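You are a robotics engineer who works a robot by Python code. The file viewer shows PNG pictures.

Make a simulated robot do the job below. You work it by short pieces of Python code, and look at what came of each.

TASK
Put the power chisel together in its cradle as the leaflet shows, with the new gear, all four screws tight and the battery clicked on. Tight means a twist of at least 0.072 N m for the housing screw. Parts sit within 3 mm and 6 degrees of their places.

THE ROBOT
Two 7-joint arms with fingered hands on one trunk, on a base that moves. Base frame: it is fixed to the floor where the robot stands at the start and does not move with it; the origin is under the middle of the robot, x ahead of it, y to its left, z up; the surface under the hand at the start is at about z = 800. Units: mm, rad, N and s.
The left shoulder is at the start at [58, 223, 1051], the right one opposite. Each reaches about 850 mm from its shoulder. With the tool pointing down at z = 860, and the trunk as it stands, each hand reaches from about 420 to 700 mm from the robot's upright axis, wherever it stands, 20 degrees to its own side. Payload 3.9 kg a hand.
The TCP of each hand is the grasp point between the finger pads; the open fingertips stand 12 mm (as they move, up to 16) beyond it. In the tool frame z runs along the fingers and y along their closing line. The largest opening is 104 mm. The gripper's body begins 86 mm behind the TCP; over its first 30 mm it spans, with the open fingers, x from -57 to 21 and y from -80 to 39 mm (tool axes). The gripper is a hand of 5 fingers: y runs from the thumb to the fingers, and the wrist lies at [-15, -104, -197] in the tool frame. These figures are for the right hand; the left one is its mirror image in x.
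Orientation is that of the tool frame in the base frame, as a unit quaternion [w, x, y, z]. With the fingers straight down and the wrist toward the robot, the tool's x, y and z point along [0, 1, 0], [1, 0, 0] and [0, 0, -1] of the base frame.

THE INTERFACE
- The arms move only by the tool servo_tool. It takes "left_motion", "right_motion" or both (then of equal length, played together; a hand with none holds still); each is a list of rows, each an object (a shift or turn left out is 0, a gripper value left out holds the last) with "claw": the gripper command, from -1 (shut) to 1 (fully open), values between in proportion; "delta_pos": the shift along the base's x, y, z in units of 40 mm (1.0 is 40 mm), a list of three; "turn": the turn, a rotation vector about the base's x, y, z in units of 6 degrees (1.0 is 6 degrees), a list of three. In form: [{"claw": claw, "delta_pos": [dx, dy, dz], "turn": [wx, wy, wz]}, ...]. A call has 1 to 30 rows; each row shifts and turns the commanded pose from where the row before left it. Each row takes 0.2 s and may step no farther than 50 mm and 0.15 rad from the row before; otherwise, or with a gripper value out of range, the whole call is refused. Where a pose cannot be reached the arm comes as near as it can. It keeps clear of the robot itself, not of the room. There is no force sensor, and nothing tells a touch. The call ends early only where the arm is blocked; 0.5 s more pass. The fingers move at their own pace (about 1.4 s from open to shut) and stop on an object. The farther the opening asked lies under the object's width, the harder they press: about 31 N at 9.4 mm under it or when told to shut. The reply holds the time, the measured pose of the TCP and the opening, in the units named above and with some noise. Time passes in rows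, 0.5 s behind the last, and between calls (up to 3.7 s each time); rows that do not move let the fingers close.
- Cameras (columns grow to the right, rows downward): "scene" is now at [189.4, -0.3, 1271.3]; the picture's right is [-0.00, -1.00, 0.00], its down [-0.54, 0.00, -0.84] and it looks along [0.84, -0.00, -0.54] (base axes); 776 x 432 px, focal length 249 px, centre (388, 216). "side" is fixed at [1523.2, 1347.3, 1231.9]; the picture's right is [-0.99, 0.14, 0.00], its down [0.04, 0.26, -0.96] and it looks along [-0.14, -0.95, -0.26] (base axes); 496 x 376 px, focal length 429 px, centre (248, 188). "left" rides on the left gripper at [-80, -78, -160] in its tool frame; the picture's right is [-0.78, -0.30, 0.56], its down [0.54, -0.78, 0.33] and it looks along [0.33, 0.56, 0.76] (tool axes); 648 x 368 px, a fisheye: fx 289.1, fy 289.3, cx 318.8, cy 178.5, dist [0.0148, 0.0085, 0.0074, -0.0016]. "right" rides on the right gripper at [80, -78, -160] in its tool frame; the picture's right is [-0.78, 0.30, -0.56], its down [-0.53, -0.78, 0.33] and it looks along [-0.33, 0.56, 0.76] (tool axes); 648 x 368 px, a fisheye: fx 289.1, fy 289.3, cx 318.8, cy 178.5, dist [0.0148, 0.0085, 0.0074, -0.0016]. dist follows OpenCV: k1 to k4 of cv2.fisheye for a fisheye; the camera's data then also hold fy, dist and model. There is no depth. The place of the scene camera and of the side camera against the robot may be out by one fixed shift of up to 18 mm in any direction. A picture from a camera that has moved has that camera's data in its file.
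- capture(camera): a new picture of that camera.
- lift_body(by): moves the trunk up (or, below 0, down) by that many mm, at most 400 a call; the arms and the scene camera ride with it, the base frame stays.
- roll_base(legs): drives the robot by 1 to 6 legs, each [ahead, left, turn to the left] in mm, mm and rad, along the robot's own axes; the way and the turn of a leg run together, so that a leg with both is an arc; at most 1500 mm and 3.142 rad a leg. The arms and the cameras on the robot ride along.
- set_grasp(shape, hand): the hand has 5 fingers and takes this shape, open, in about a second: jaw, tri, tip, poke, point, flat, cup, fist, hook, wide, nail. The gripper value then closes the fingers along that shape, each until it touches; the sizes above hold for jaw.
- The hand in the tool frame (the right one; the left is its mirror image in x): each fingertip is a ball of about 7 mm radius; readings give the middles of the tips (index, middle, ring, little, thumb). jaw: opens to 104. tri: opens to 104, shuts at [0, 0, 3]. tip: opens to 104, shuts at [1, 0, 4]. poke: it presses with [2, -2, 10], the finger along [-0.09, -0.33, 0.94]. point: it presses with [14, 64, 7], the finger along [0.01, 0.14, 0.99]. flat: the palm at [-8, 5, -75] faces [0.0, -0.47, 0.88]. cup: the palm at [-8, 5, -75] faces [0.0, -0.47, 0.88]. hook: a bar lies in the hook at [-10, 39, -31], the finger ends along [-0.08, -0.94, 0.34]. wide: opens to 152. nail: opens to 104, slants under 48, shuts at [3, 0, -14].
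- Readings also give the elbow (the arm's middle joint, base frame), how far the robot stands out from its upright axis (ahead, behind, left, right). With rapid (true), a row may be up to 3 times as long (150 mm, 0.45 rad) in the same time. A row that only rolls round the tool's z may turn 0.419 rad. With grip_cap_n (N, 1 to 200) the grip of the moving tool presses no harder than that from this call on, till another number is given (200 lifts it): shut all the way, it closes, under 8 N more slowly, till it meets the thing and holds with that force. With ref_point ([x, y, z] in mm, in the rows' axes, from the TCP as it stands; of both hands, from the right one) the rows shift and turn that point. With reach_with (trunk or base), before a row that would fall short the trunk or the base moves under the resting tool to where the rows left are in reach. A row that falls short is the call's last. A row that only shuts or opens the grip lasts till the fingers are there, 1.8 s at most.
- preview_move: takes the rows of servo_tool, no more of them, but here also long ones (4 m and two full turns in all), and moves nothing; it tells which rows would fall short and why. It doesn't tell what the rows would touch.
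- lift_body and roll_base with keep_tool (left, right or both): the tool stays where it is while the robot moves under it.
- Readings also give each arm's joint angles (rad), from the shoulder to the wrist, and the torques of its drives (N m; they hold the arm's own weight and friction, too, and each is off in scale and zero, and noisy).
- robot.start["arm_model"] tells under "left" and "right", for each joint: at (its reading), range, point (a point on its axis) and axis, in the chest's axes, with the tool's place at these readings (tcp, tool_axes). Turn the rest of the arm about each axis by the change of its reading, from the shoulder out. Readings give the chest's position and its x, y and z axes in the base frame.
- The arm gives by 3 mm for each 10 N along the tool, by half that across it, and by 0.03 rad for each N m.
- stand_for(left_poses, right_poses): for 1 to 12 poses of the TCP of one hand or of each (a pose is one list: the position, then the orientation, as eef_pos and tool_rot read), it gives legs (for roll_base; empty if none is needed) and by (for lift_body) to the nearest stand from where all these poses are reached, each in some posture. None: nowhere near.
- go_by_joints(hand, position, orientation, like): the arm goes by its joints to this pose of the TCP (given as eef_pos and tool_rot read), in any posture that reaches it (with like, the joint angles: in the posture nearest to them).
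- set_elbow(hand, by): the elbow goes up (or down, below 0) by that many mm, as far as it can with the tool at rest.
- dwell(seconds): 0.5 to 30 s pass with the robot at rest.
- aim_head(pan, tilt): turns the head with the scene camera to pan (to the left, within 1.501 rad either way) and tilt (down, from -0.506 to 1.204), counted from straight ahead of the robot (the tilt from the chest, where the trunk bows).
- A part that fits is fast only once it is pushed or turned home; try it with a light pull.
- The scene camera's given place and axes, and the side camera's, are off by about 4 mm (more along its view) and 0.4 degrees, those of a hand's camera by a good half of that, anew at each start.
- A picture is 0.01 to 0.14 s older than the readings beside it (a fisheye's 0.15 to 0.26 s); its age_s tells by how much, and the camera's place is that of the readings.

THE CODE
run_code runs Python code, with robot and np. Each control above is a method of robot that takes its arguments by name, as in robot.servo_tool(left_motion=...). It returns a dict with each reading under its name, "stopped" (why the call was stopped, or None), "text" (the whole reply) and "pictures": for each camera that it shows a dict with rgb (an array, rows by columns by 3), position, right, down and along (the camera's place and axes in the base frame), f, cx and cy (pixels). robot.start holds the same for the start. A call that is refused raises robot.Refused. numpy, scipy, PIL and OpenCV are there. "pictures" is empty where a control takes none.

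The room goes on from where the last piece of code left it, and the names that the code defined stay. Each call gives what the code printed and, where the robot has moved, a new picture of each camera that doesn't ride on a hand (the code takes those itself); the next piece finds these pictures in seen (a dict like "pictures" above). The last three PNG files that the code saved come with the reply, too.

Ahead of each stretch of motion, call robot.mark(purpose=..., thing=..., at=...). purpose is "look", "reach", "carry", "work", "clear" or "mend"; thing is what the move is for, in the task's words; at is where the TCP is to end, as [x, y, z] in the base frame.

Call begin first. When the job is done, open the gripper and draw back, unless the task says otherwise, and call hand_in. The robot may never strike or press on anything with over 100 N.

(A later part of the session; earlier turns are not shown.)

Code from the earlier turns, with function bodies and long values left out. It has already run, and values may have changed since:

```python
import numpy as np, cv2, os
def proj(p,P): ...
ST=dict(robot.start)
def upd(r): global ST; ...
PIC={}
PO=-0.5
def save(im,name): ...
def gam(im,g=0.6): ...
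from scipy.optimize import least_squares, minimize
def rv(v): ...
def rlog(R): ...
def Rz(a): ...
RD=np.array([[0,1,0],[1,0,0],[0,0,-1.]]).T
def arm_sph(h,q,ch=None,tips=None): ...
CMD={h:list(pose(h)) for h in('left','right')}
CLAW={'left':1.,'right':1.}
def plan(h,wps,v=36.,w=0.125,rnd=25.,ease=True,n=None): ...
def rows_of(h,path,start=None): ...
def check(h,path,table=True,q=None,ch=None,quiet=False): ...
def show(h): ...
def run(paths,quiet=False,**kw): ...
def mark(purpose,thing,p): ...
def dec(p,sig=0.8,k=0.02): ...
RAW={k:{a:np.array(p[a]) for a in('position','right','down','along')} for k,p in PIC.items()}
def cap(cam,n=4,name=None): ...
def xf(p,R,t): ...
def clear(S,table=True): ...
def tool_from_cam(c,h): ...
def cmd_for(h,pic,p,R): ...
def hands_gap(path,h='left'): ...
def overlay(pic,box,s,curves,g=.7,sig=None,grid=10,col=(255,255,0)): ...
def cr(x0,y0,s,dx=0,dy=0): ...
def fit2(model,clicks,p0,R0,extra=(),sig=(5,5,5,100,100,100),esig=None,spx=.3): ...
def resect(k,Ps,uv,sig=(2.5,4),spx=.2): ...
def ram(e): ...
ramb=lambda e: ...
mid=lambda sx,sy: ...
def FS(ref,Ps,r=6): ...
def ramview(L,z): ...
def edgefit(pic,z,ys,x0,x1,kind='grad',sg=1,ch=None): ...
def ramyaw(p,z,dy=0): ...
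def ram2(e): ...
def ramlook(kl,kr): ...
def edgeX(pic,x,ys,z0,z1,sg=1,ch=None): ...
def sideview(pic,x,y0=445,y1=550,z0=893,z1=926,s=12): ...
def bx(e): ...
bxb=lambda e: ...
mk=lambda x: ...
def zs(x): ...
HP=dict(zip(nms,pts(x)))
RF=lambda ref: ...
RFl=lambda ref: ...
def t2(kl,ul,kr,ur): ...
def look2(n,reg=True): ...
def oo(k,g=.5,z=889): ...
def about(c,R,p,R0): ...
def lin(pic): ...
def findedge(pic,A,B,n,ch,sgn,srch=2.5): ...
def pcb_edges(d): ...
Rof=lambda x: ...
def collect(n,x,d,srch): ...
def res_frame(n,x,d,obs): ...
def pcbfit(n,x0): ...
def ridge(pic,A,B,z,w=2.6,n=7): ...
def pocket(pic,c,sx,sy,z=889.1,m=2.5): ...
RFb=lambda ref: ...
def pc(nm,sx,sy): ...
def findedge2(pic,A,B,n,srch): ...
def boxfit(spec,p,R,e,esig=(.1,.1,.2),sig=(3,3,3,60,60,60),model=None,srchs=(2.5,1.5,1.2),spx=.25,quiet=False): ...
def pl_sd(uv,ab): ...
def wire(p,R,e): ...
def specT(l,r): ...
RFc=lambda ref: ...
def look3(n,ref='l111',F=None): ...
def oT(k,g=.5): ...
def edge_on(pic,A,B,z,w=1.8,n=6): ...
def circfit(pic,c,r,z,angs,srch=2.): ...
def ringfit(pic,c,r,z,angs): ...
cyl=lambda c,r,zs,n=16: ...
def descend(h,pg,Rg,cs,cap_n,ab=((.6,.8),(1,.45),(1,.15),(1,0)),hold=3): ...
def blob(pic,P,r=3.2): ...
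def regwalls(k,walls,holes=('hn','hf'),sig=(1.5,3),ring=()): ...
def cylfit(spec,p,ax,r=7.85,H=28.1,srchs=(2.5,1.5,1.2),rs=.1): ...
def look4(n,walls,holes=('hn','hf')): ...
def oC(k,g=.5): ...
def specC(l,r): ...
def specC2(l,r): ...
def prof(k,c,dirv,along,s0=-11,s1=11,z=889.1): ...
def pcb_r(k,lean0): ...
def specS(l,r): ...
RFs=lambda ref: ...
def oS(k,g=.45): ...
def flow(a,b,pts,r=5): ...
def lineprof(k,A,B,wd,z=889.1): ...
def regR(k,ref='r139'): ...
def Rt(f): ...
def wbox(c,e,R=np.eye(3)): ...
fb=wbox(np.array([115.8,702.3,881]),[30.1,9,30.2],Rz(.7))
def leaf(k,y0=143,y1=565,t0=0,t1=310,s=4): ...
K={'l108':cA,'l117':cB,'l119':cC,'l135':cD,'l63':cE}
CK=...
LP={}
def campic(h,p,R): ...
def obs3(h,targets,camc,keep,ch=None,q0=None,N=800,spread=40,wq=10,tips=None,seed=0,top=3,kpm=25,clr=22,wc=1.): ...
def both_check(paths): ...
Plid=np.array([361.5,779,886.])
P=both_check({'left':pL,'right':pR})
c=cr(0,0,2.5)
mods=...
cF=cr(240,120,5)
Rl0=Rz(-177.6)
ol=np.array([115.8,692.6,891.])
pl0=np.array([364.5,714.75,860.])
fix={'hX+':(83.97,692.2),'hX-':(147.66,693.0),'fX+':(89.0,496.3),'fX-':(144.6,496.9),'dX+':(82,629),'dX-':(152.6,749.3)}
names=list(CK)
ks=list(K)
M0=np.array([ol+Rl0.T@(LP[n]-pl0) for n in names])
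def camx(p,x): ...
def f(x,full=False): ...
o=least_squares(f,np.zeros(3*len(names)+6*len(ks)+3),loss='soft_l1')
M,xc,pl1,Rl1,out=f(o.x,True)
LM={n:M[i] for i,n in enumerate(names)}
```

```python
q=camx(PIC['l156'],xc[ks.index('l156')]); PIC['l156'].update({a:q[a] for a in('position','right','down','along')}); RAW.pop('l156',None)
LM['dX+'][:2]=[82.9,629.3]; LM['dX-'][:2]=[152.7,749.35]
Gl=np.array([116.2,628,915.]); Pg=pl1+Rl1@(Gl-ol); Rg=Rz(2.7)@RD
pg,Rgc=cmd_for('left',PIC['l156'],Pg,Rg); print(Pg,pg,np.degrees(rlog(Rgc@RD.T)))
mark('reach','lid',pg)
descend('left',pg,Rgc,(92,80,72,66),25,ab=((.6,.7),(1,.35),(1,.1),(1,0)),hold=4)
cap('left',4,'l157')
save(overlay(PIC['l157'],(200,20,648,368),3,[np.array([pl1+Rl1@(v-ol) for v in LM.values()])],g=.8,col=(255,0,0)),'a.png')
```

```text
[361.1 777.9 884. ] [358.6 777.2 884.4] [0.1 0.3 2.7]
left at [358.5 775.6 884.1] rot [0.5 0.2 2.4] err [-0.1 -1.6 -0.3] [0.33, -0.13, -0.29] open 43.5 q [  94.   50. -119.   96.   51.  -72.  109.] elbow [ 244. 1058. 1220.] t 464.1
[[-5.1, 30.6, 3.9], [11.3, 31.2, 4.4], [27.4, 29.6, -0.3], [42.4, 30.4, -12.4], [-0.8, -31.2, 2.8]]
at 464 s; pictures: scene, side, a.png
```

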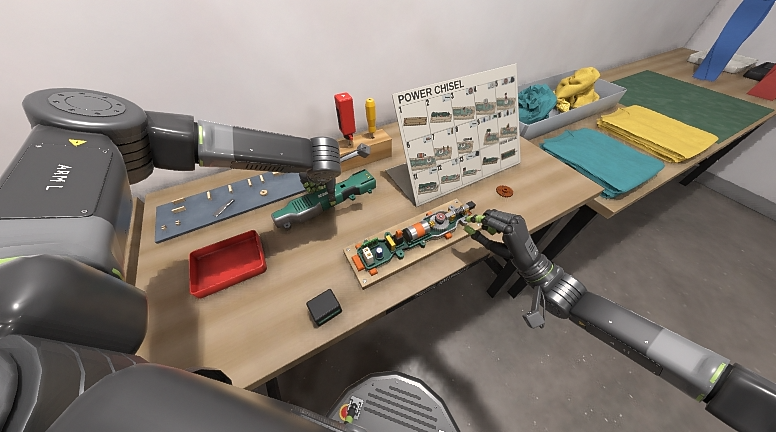

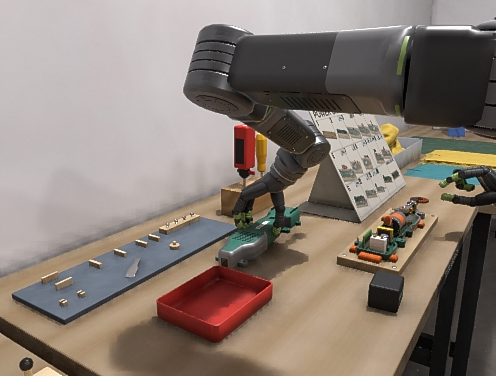

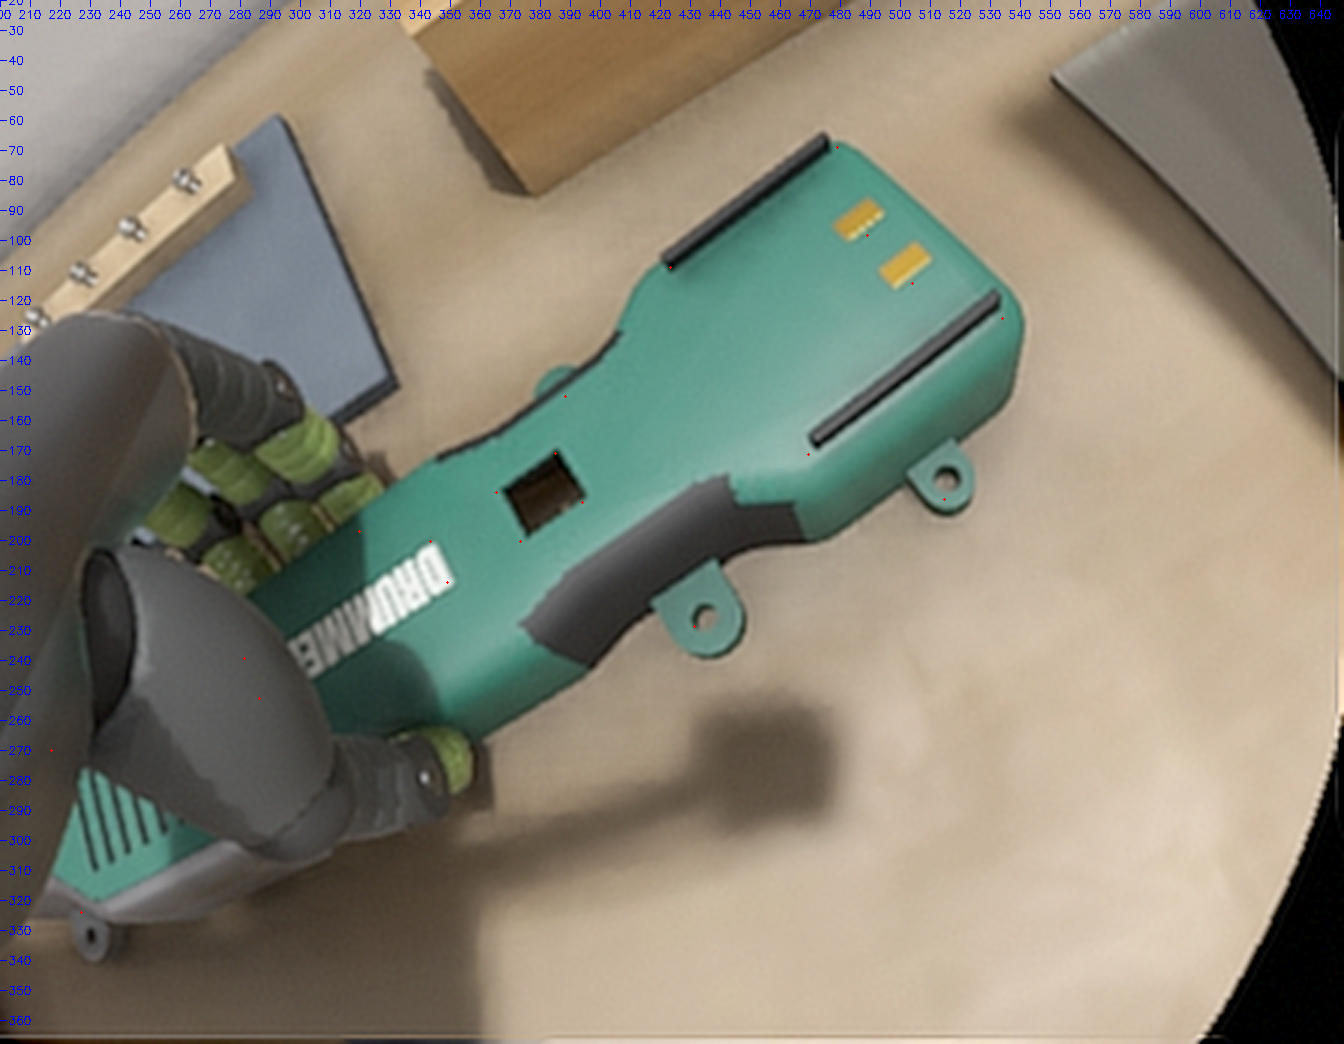

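```python
c=cr(200,20,3)
obsL={'hX-':(705,617),'dX-':(947,478),'w1':(557,450),'w2':(586,496),'w3':(529,538),'w4':(501,491),'c+':(858,219),'c-':(905,264),'rail+f':(664,256),'rail-f':(812,436),'rail+r':(825,135),'rail-r':(996,293),'txt1':(432,541),'txt2':(455,581),'fX-':(91,936)}
def lidfit(k,obs,conv,p0,R0,spx=.3):
    pic=PIC[k]; Ms=np.array([LM[n] for n in obs])-Gl; uv=np.array(conv(list(obs.values())))
    f=lambda x:np.r_[((proj(pic,p0+x[:3]+Ms@(rv(x[3:]/1000)@R0).T)-uv)/spx).ravel(),x/[10,10,10,200,200,200]]
    o=least_squares(f,np.zeros(6),loss='soft_l1'); sd=np.sqrt(np.diag(np.linalg.inv(o.jac.T@o.jac)))
    p=p0+o.x[:3]; R=rv(o.x[3:]/1000)@R0; print('lid G at',p,'rot',np.degrees(rlog(R)),'rms',(o.fun[:-6]*spx).std().round(2),'sd',sd[:3].round(2).tolist(),np.degrees(sd[3:]/1000).round(2).tolist()); return p,R
pL_,RL_=lidfit('l157',obsL,c,Pg,Rl1)
pt,Rt_=tool_from_cam(PIC['l157'],'left'); gL=Rt_.T@(pL_-pt); GR=Rt_.T@RL_; print('in tool',gL,np.degrees(rlog(GR@(Rg.T@Rl1).T)))
LS=np.array([[116.2,y,907,r] for y,r in((485,22),(497,36),(520,30),(545,36),(570,36),(600,30),(629,40),(660,30),(692,40),(720,30),(749,44),(765,32))],float)
def lid_check(path,ignore=('lid',)):
    worst={}; B=arm_sph('right',ST['right_joint angles'])
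    for i,(p,R,c_) in enumerate(path):
        S=np.c_[p+(gL+(LS[:,:3]-Gl)@GR.T)@R.T,LS[:,3]]; d=clear(S,False); d['rhand']=(round((np.linalg.norm(S[:,None,:3]-B[None,:,:3],axis=2)-S[:,None,3]-B[None,:,3]).min()),0)
        for k,v in d.items():
            if k not in ignore and(k not in worst or v[0]<worst[k][0]): worst[k]=(v[0],v[1],i)
    print({k:v for k,v in worst.items() if v[0]<70})
Rfin=GR.T.copy(); pfin=Gl-Rfin@gL; print(pfin,np.degrees(rlog(Rfin@RD.T)))
p0=CMD['left'][0]; Y_=lambda a:Rz(a)@RD
wps=[(p0+[0,0,35],None,None,14),([335,790,975],Y_(-12),None),([265,790,1000],Y_(-70),None),([190,770,1000],Y_(-130),None),([130,700,995],Y_(-170),None),(pfin+[0,0,52],Rfin,None,26)]
path=plan('left',wps,w=.135); path+=[path[-1]]*4
check('left',path); lid_check(path); print(hands_gap(path)); print(len(path))
r=robot.preview_move(left_motion=rows_of('left',path[:30])); print(r['text'][:200])
```

```text
lid G at [358.9 776.5 884.3] rot [  -0.2   -0.  -175. ] rms 0.36 sd [0.12, 0.07, 0.21] [0.11, 0.32, 0.08]
in tool [ 1.7 -1.   0.3] [-0.  -0.5 -2.8]
[115.3 629.7 915.3] [ -0.    0.8 177.5]
left 34 rows; ik err 0.0 q [  93.   23. -104.   70.  134.  -81.  -98.] {'lid': (-8.0, 0, 0), 'works': (37.0, 0, 29), 'btn': (39.0, 0, 27), 'table': (17.0, 4, 0)}
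{'leaf': (35.0, 1, 23), 'block': (63.0, 10, 0), 'cradle': (23.0, 10, 29), 'bat': (44.0, 10, 21), 'red': (10.0, 1, 0), 'works': (-5.0, 10, 29), 'btn': (-14.0, 8, 29), 'rhand': (36, 0, 29)}
35
34
every row is in reach
left fingertips at the last pose, as now bent (base frame): [[1070.0, 563.0, 963.0], [1059.0, 552.0, 963.0], [1048.0, 540.0, 968.0], [1038.0, 529.0, 980.0], [1112.0, 516.0, 964.0
at 464 s; pictures: scene, side
```

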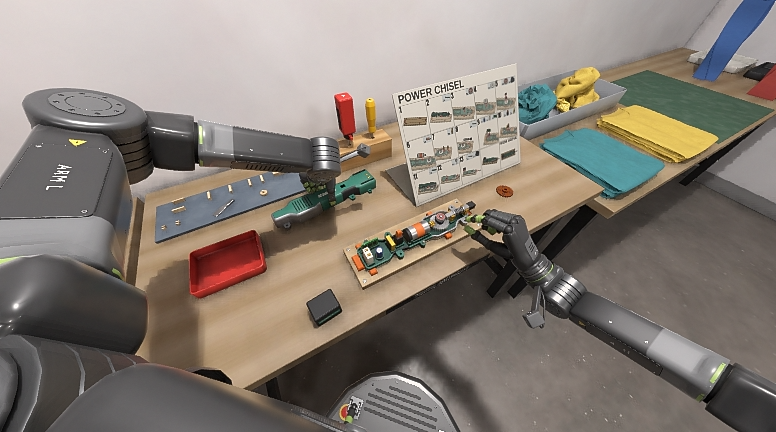

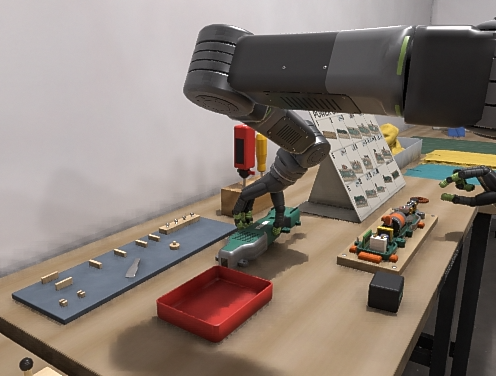

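```python
mark('carry','lid',pfin)
run({'left':path[:4]})
cap('left',2,'l158')
d=flow('l157','l158',np.array(c([(858,219),(905,264),(545,494),(445,562)]))) if False else None
g0=cv2.cvtColor(PIC['l157']['rgb'],cv2.COLOR_RGB2GRAY); g1=cv2.cvtColor(PIC['l158']['rgb'],cv2.COLOR_RGB2GRAY)
pts=np.array(c([(858,219),(905,264),(445,562),(130,830)]),np.float32)
p1_,st_,_=cv2.calcOpticalFlowPyrLK(g0,g1,pts[:,None],None,winSize=(15,15),maxLevel=1); mv=p1_[:,0]-pts; print(mv)
if np.abs(mv).max()<2.5 and ST['left_opening']>38:
    run({'left':path[4:]})
    cap('left',4,'l159'); cap('right',4,'r159')
    save(overlay(PIC['l159'],(200,20,648,368),3.5,[],g=.8),'a.png'); save(overlay(PIC['r159'],(30,130,400,368),4.5,[],g=.7),'b.png')
```

```text
left at [350.2 783.9 939.1] rot [ 0.5  0.2 -2.4] err [-0.1  2.3  0.4] [0.37, -0.03, 0.11] open 42.8 q [ 100.   54. -117.  103.   53.  -74.  102.] elbow [ 238. 1086. 1241.] t 465.4
[[-3.9 -3.8]
 [-3.4 -4.5]
 [-0.7 -0.6]
 [ 1.9  2.8]]
at 465 s; pictures: scene, side
```

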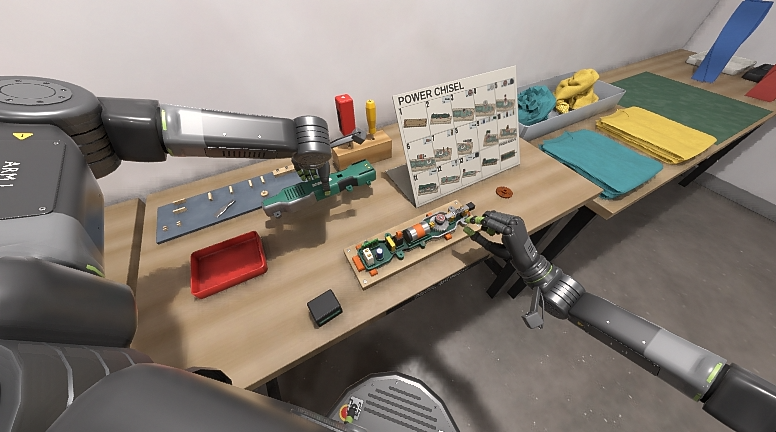

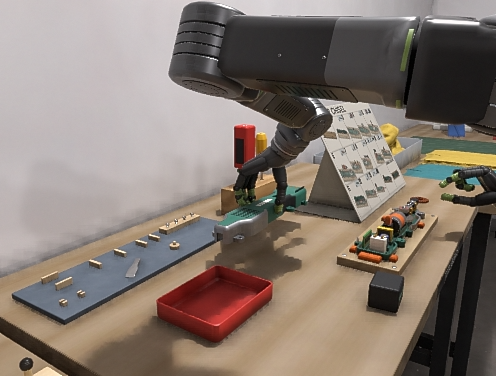

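```python
LREF=('l157',{n:np.array(c([uv])[0]) for n,uv in obsL.items()})
def lid_track(k,p0,R0,use=('w1','w2','w3','w4','c+','c-','rail+f','rail-f','rail-r','txt1','txt2','hX-','dX-','fX-'),win=11,guess=True):
    a=cv2.cvtColor(PIC[LREF[0]]['rgb'],cv2.COLOR_RGB2GRAY); b=cv2.cvtColor(PIC[k]['rgb'],cv2.COLOR_RGB2GRAY)
    def hp(g): g=g.astype(np.float32); m=cv2.GaussianBlur(g,(0,0),5); s=np.sqrt(cv2.GaussianBlur((g-m)**2,(0,0),5))+6; return np.clip(128+45*(g-m)/s,0,255).astype(np.uint8)
    a,b=hp(a),hp(b); src=np.array([LREF[1][n] for n in use],np.float32)
    for it in range(2):
        g=proj(PIC[k],p0+(np.array([LM[n] for n in use])-Gl)@R0.T).astype(np.float32)
        p1_,st_,er=cv2.calcOpticalFlowPyrLK(a,b,src[:,None]+PO,g[:,None]+PO,winSize=(win,win),maxLevel=1-it,flags=cv2.OPTFLOW_USE_INITIAL_FLOW)
        obs={n:p1_[i,0]-PO for i,n in enumerate(use) if st_[i,0] and er[i,0]<22}
        p0,R0=lidfit(k,obs,lambda x:x,p0,R0)
    print(list(obs)); return p0,R0
def lid_in_hand(k):
    pt,Rt=tool_from_cam(PIC[k],'left'); p,R=lid_track(k,pt+Rt@gL,Rt@GR); g=Rt.T@(p-pt); G=Rt.T@R
    print('in tool',g,'change',g-gL,np.degrees(rlog(G@GR.T))); return g,G,p,R
cap('left',4,'l158'); g_,G_,p_,R_=lid_in_hand('l158')
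save(overlay(PIC['l158'],(200,20,648,368),3,[np.array([p_+R_@(v-Gl) for v in LM.values()])],g=.8,col=(255,0,0)),'a.png'); print(ST['left_fingertips'])
```

```text
lid G at [350.3 784.9 937.9] rot [  -0.8   -0.8 -178.7] rms 2.29 sd [0.17, 0.1, 0.31] [0.17, 0.53, 0.12]
lid G at [350.3 784.9 937.9] rot [  -0.8   -0.8 -178.7] rms 2.29 sd [0.17, 0.1, 0.31] [0.17, 0.53, 0.12]
['w1', 'w2', 'w4', 'c+', 'c-', 'rail+f', 'rail-f', 'rail-r', 'txt1', 'txt2', 'hX-', 'dX-', 'fX-']
in tool [ 1.7 -0.8  0.6] change [-0.   0.2  0.2] [ 0.3 -0.5 -1.2]
[[-5.5, 30.6, 4.4], [11.3, 31.2, 4.4], [28.3, 29.7, 0.2], [42.3, 29.0, -13.3], [-0.8, -31.2, 2.8]]
at 465 s; pictures: a.png
```

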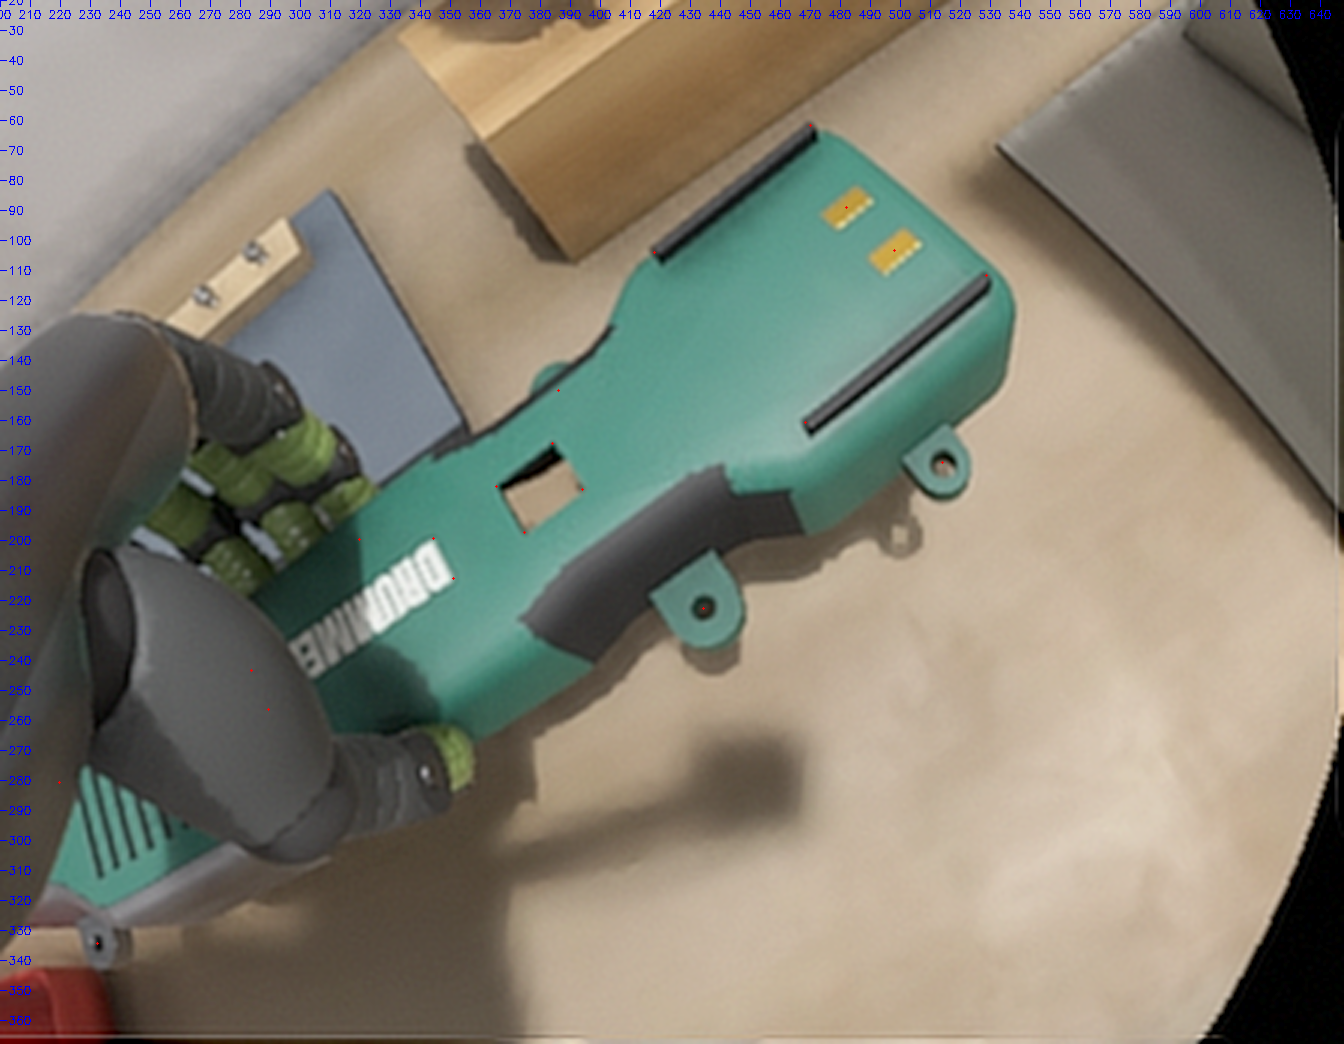

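```python
gL,GR=g_,G_
Rfin=GR.T.copy(); pfin=Gl-Rfin@gL; print(pfin,np.degrees(rlog(Rfin@RD.T)))
wps=[([335,790,975],Y_(-12),None),([265,790,1000],Y_(-70),None),([190,770,1000],Y_(-130),None),([130,700,995],Y_(-172),None),(pfin+[0,0,52],Rfin,None,26)]
path=plan('left',wps,w=.138); path+=[path[-1]]*(30-len(path)) if len(path)<30 else []
print(len(path)); check('left',path); lid_check(path)
mark('carry','lid',pfin)
run({'left':path})
cap('left',4,'l159'); cap('right',4,'r159')
g_,G_,p_,R_=lid_in_hand('l159')
hs=np.array([LM[n]*[1,1,0]+[0,0,891] for n in('hX+','hX-','fX+','fX-')]+[[82.9,629.3,900.6],[152.7,749.35,900.6]])
save(overlay(PIC['l159'],(200,20,648,368),3.5,[np.array([p_+R_@(v-Gl) for v in LM.values()]),hs],g=.8,col=(255,0,0)),'a.png'); save(overlay(PIC['r159'],(30,130,400,368),4.5,[np.array([p_+R_@(v-Gl) for v in LM.values()]),hs],g=.7,col=(255,0,0)),'b.png')
```

```text
[115.5 629.7 915.5] [  0.4   1.6 176.3]
30
left 30 rows; ik err 0.0 q [  92.   23. -103.   69.  133.  -82.  -99.] {'lid': (37.0, 0, 0), 'works': (37.0, 0, 25), 'btn': (38.0, 0, 23)}
{'leaf': (34.0, 1, 19), 'cradle': (23.0, 10, 25), 'bat': (44.0, 10, 18), 'red': (23.0, 1, 0), 'works': (-5.0, 10, 25), 'btn': (-14.0, 8, 25), 'rhand': (35, 0, 25)}
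left at [117.3 629.5 968.1] rot [  0.9   1.7 176.2] err [ 1.8 -0.2  0.6] [-0.07, 0.33, -0.04] open 42.8 q [  92.   24. -102.   70.  133.  -82.  -99.] elbow [ 209.  915. 1219.] t 472.1
lid G at [119.1 627.3 965.9] rot [ 1.1  2.1 -1.2] rms 2.66 sd [0.27, 0.18, 0.36] [0.26, 1.08, 0.25]
lid G at [119.1 627.3 965.9] rot [ 1.1  2.1 -1.2] rms 2.66 sd [0.27, 0.18, 0.36] [0.24, 1.08, 0.26]
['w1', 'w2', 'w3', 'w4', 'c+', 'c-', 'rail+f', 'rail-f', 'rail-r', 'txt1', 'txt2', 'fX-']
in tool [ 2.2 -1.2  0.4] change [ 0.6 -0.4 -0.2] [-2.  -1.   1.2]
at 472 s; pictures: scene, side, a.png, b.png
```

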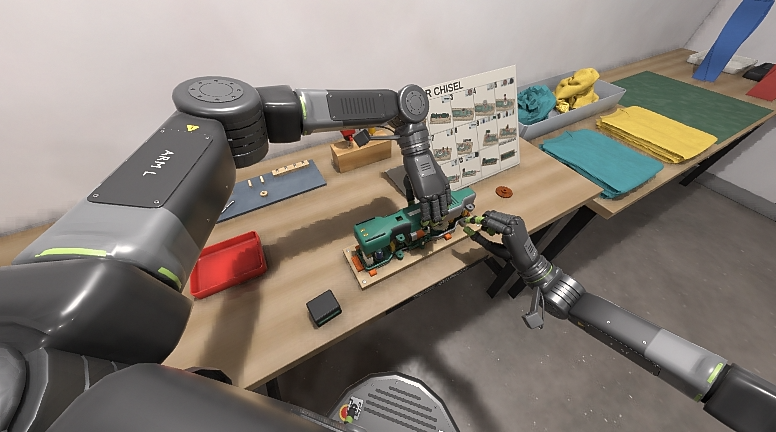

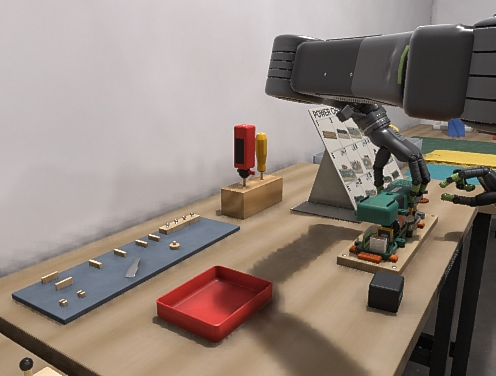

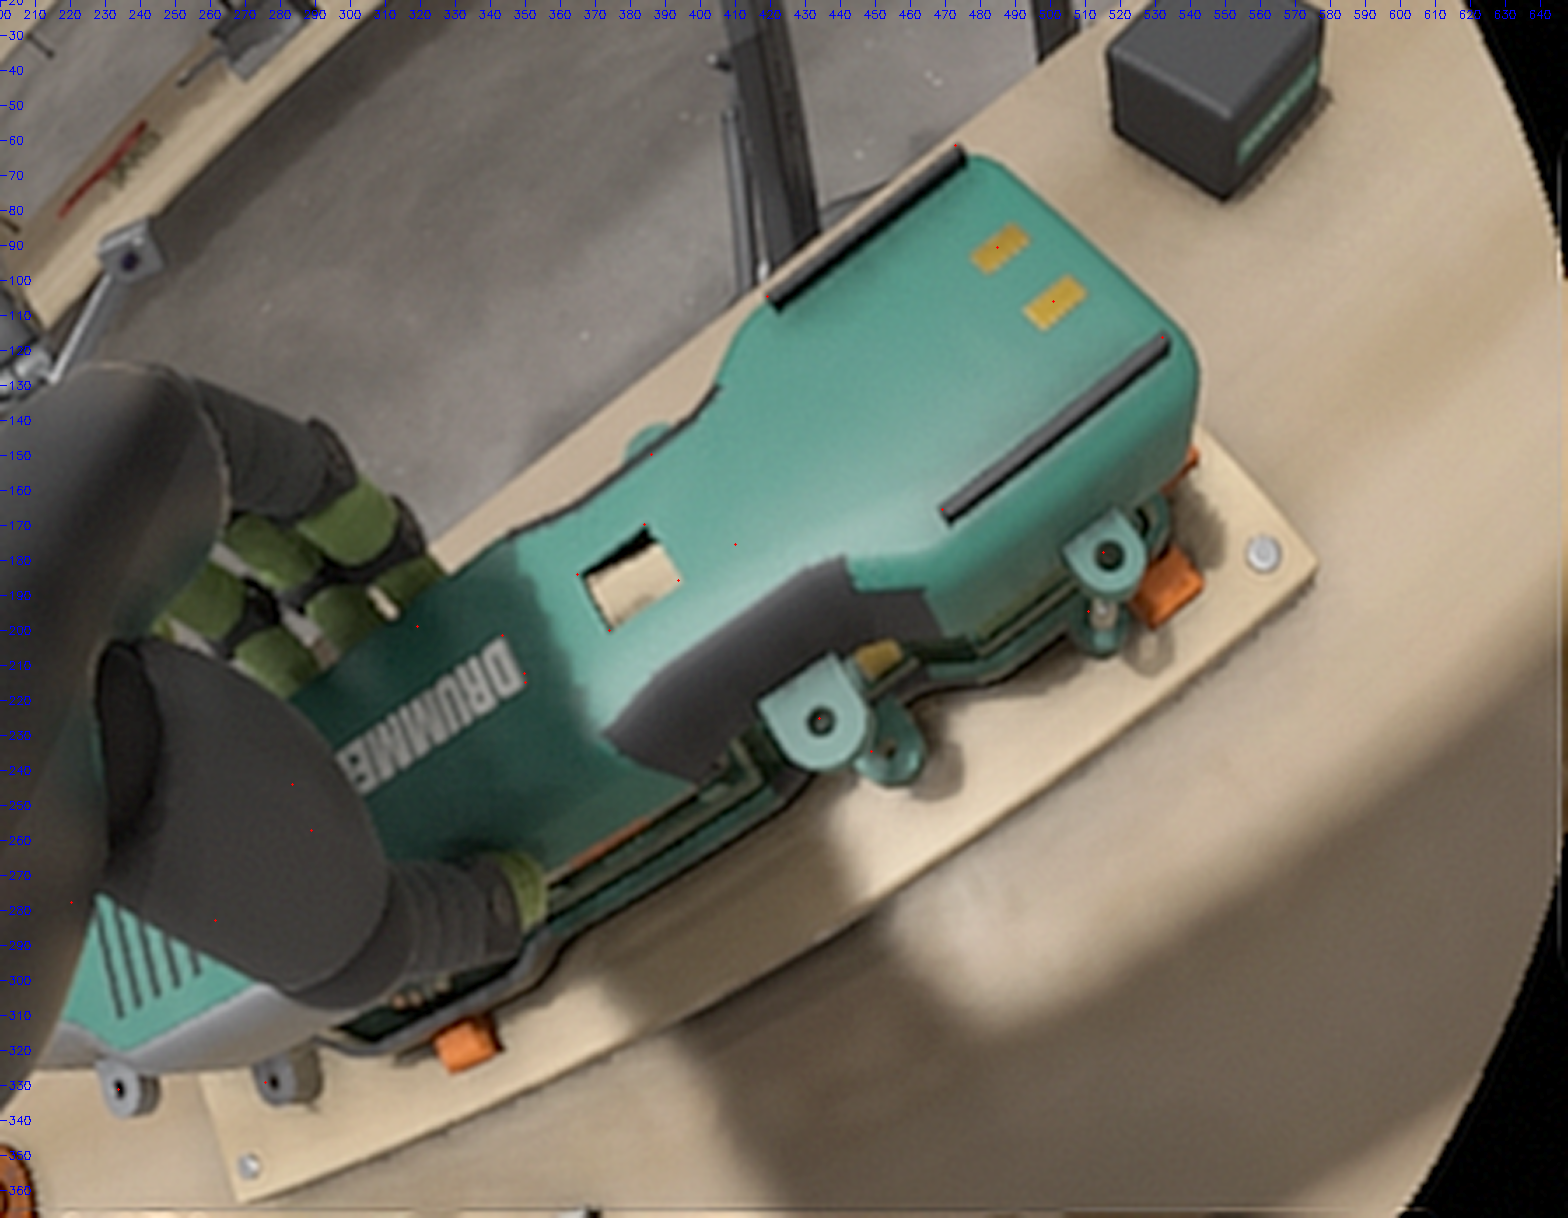

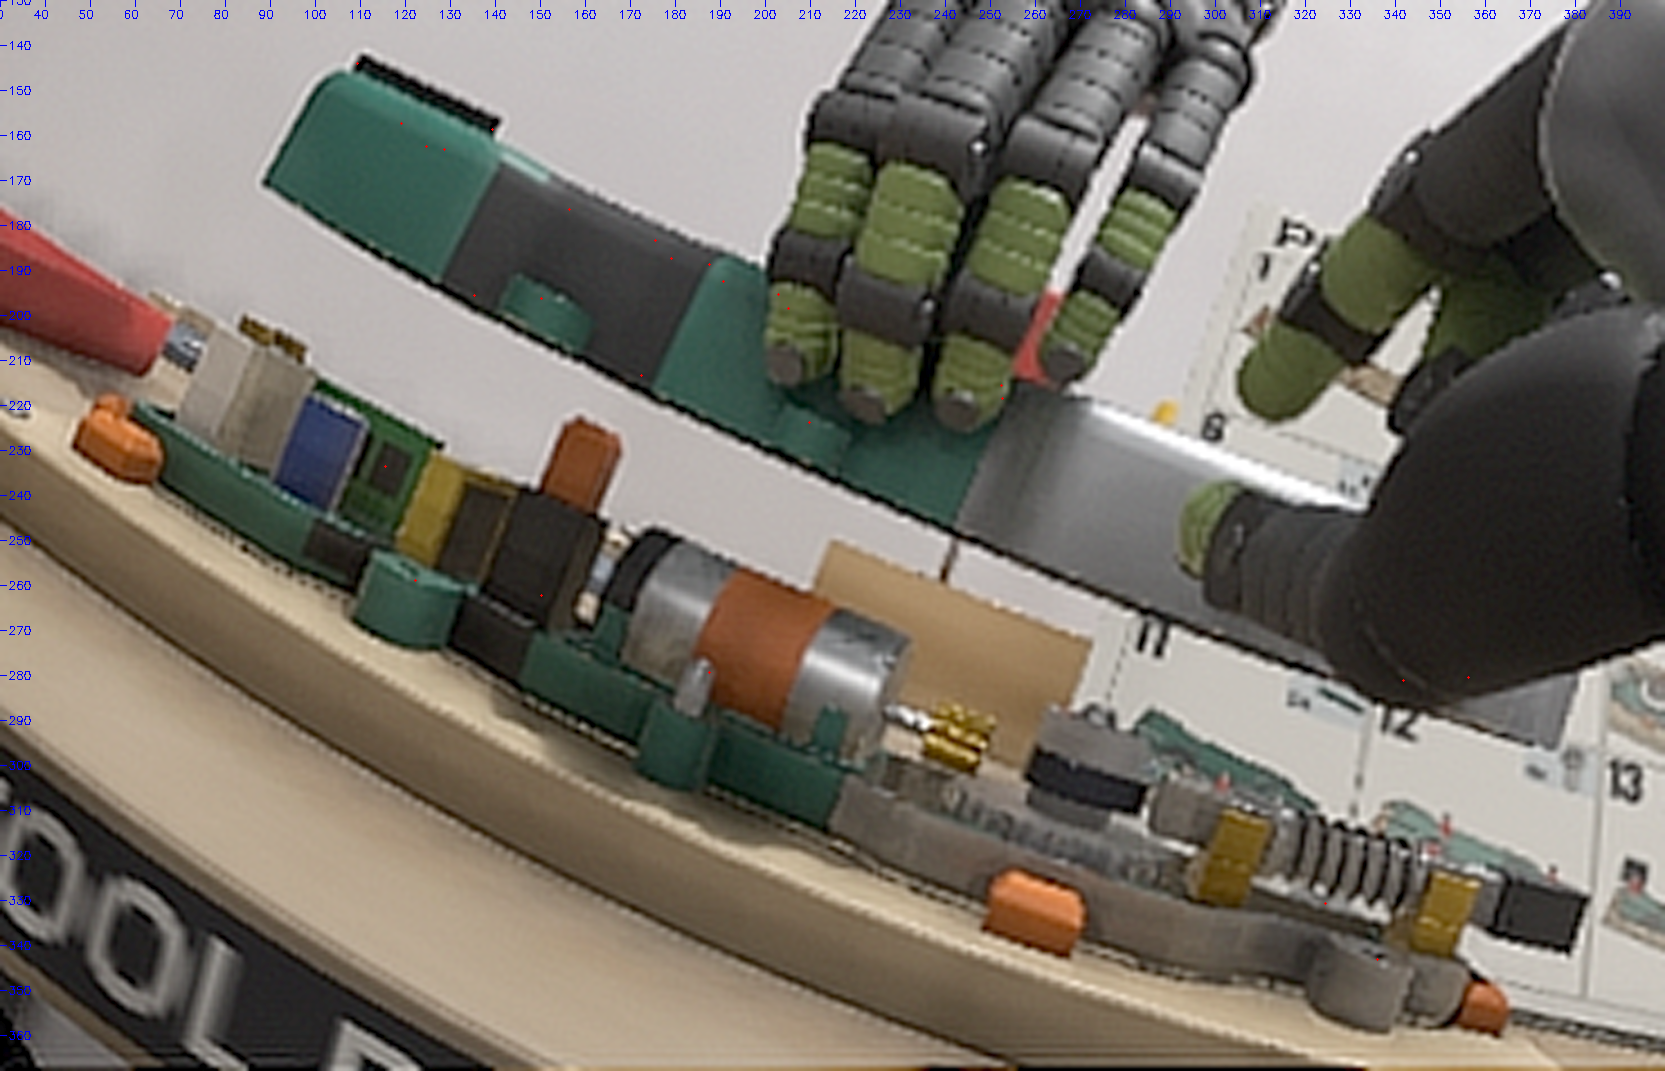

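```python
def zooms(k,cs,w=16,s=12,cols=4,g=.7,curves=(),col=(255,0,0),sig=None):
    ims=[]; org=[]
    for u,v in cs:
        x0,y0=int(np.clip(u-w,0,PIC[k]['rgb'].shape[1]-2*w)),int(np.clip(v-w,0,PIC[k]['rgb'].shape[0]-2*w)); ims.append(overlay(PIC[k],(x0,y0,x0+2*w,y0+2*w),s,curves,g=g,col=col,sig=sig)); org.append((x0,y0))
    while len(ims)%cols: ims.append(np.zeros_like(ims[0]))
    im=np.vstack([np.hstack(ims[i:i+cols]) for i in range(0,len(ims),cols)]); S=2*w*s
    def conv(pts): return [(org[int(y//S)*cols+int(x//S)][0]+(x%S)/s,org[int(y//S)*cols+int(x//S)][1]+(y%S)/s) for x,y in pts]
    return im,conv
im,zl=zooms('l159',[(445,230),(516,187),(238,331),(279,329),(380,186),(492,98),(342,208),(560,178)],w=18,s=12); save(im,'a.png')
im,zr=zooms('r159',[(122,260),(185,287),(332,346),(150,200),(209,226),(100,165),(370,290),(160,232)],w=18,s=12,g=.55); save(im,'b.png')
```

```text
at 472 s; pictures: a.png, b.png
```

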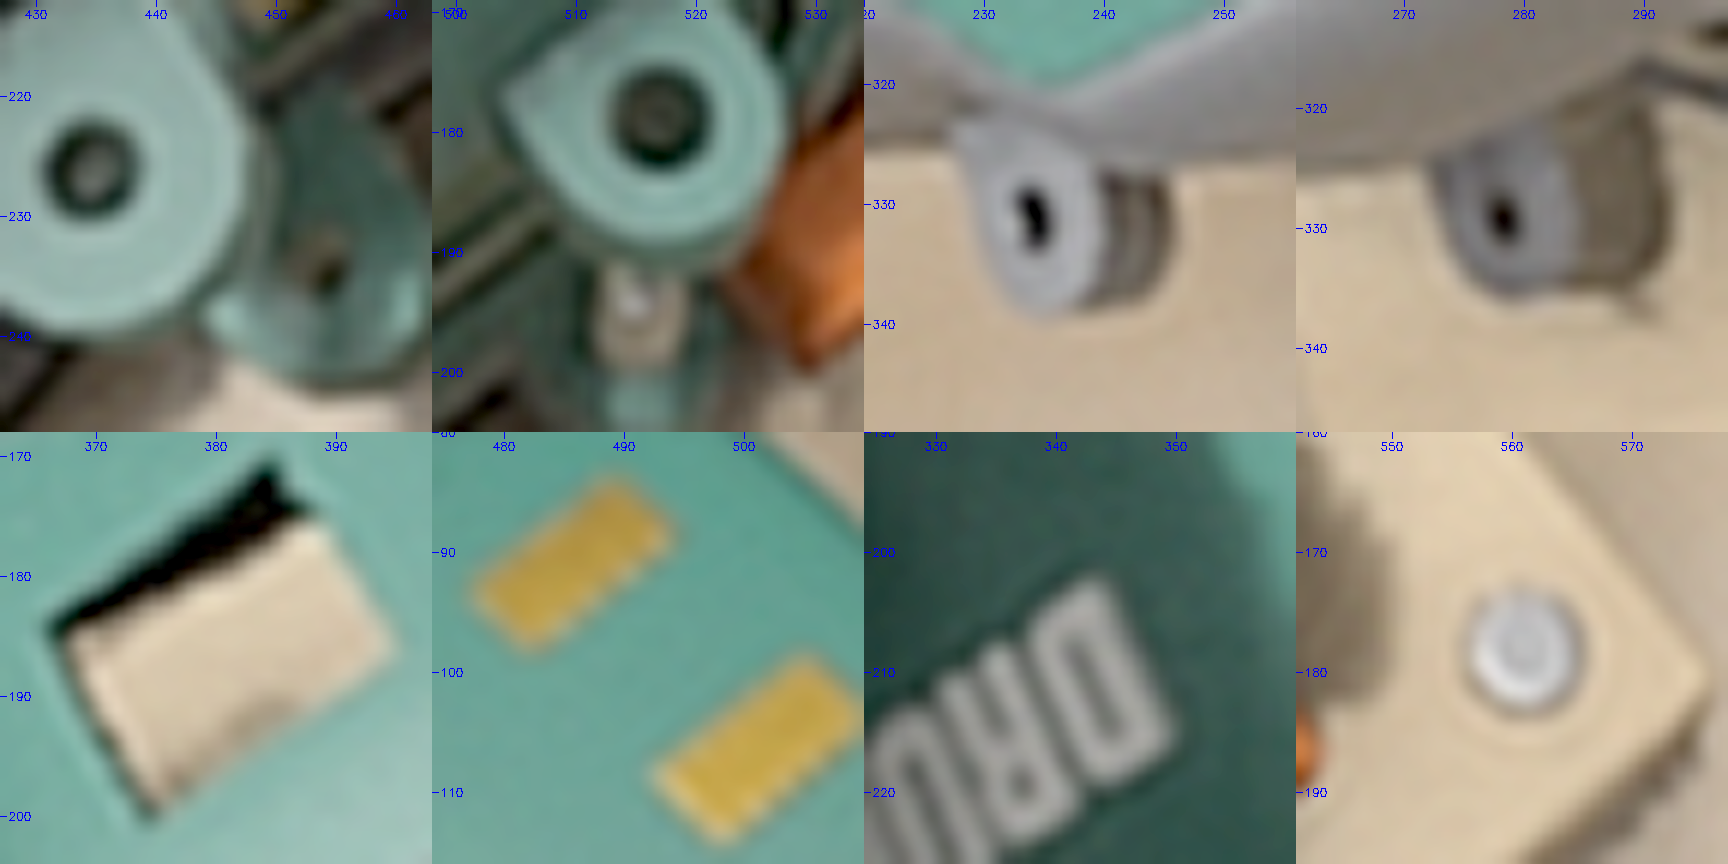

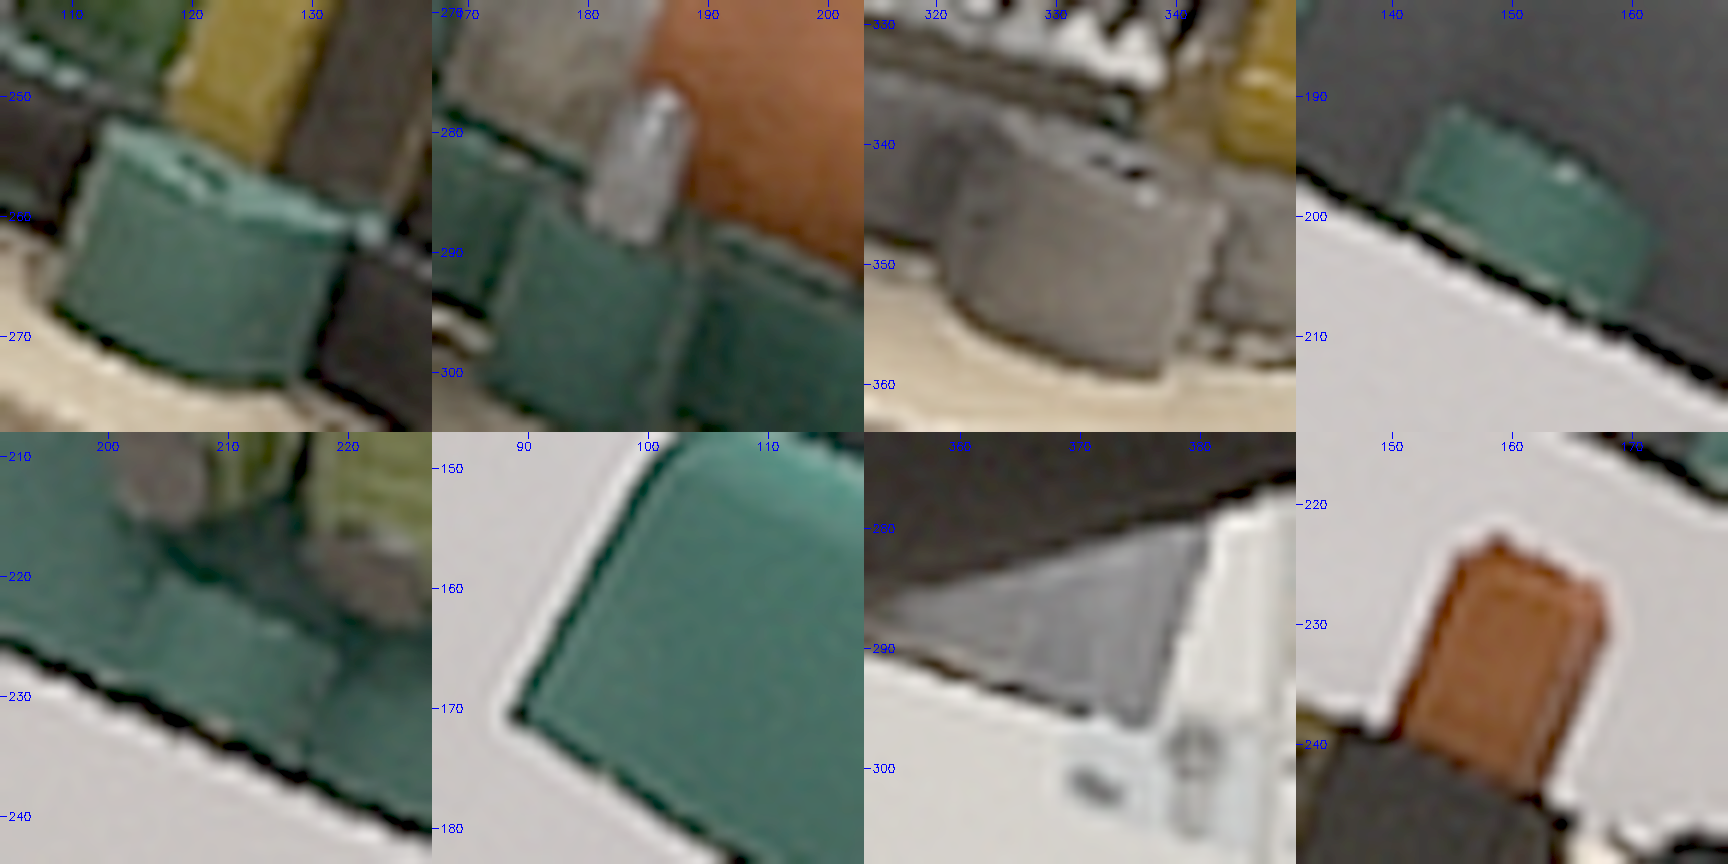

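```python
H4={n:LM[n]*[1,1,0]+[0,0,891] for n in('hX+','hX-','fX+','fX-','dX+','dX-')}; D1=H4['dX+']+[0,0,9.6]; D2=H4['dX-']+[0,0,9.6]
resect('l159',[H4['hX-'],D2,H4['fX-']],zl([(316,262),(638,300),(1502,218)]),sig=(2,2.5),spx=.3)
resect('r159',[H4['hX+'],D1,H4['dX+'],H4['fX+']],zr([(203,172),(668,92),(622,222),(1116,166)]),sig=(2,4),spx=.3)
def lidmodel(e):
    d={n:v-Gl for n,v in LM.items()}
    d['botR']=np.linspace([88.5,790,891],[88.5,730,891],8)-Gl; d['botM']=np.linspace([92,670,891],[92,590,891],8)-Gl; d['botF']=np.linspace([99,520,891],[99,455,891],8)-Gl
    d['hb']=H4['hX+']-Gl
    return d
L_,R_=PIC['l159'],PIC['r159']
oL={'hX-':(92,170),'dX-':(661,118),'fX-':(1030,218),'w1':(276,456),'w2':(398,652),'w3':(152,826),'w4':(45,628),'c+':(573,567),'c-':(762,749),'txt1':(1103,570),'txt2':(1180,737)}
cl_=[(L_,n,zl([uv])) for n,uv in oL.items()]+[(R_,'hX+',zr([(1553,166)])),(R_,'dX+',zr([(250,615)])),(R_,'botR',zr([(530,728),(700,838)])),(R_,'botM',zr([(60,680),(400,828)])),(R_,'botF',zr([(900,665),(1100,722)]))]
p_,R_l,_=fit2(lidmodel,cl_,p_,np.eye(3),sig=(10,10,10,100,100,100))
for n in('dX+','dX-','fX+','w1'): print(n,p_+R_l@(LM[n]-Gl)-LM[n])
pt,Rt=tool_from_cam(L_,'left'); print(pt,np.degrees(rlog(Rt@RD.T)),Rt.T@(p_-pt),np.degrees(rlog(Rt.T@R_l@GR.T)))
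```

```text
resect [-1.3 -3.   0.3  0.3  0.3  1.2] [[-0.2, 0.2], [0.0, -0.2], [0.1, 0.0]]
resect [ 0.7 -1.  -1.3 -3.4  0.6 -1.6] [[0.3, -0.2], [-0.1, 0.3], [-0.2, 0.2], [0.1, -0.2]]
fit [118.08, 624.35, 965.55] turn [ 1.5  0.1 -1.4] extra [] sd [0.12, 0.07, 0.15] [0.1 0.3 0.1] rms [0.21, 0.15, 0.49, 0.31, 0.68, 0.41, 0.07, 0.1, 0.16, 0.34, 0.19, 1.38, 0.74, 0.54, 0.82, 0.34]
dX+ [ 1.9 -2.4 50.7]
dX- [ 4.9 -4.2 53.6]
fX+ [-1.4 -2.5 47.3]
w1 [ 3.4 -3.7 52.1]
[116.9 626.5 966.6] [  0.8   1.6 176.5] [ 2.1 -1.4  1. ] [-0.  -1.5  1.6]
at 472 s; pictures: none, as the robot has not moved
```

```python
def lid_goal(pnow,Rnow,dz,dxy=(0,0),pic=None):
    p,R=CMD['left']; Rc=Rnow.T; pt=tool_from_cam(pic,'left')[0]
    return p+(Gl+[dxy[0],dxy[1],dz]-Rc@(pnow-pt))-pt, Rc@R
pa,Ra=lid_goal(p_,R_l,13,pic=L_); print(pa,np.degrees(rlog(Ra@RD.T)))
path=[(pa+[0,0,z],Ra,-1) for z in(33,27,19,11,4,0,0,0,0)]; path[0]=((path[0][0]+CMD['left'][0])/2,rv(rlog(Ra@CMD['left'][1].T)*.6)@CMD['left'][1],-1)
mark('carry','lid',pa-[0,0,13]); run({'left':path})
cap('left',4,'l160'); cap('right',4,'r160')
im,zl=zooms('l160',[(438,228),(516,182),(238,331),(255,331),(380,186),(492,98),(342,208),(570,168)],w=18,s=12); save(im,'a.png')
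im,zr=zooms('r160',[(124,252),(187,281),(334,338),(160,232),(70,205),(360,330)],w=20,s=12,g=.55,cols=3); save(im,'b.png')
```

```text
[113.6 633.4 929.9] [  0.2   3.8 177.7]
left at [116.2 633.9 930.5] rot [  0.4   3.9 177.6] err [2.6 0.6 0.6] [-0.04, 0.12, -0.09] open 42.8 q [  89.   25. -104.   72.  131.  -76. -100.] elbow [ 212.  921. 1203.] t 474.2
at 474 s; pictures: scene, side, a.png, b.png
```

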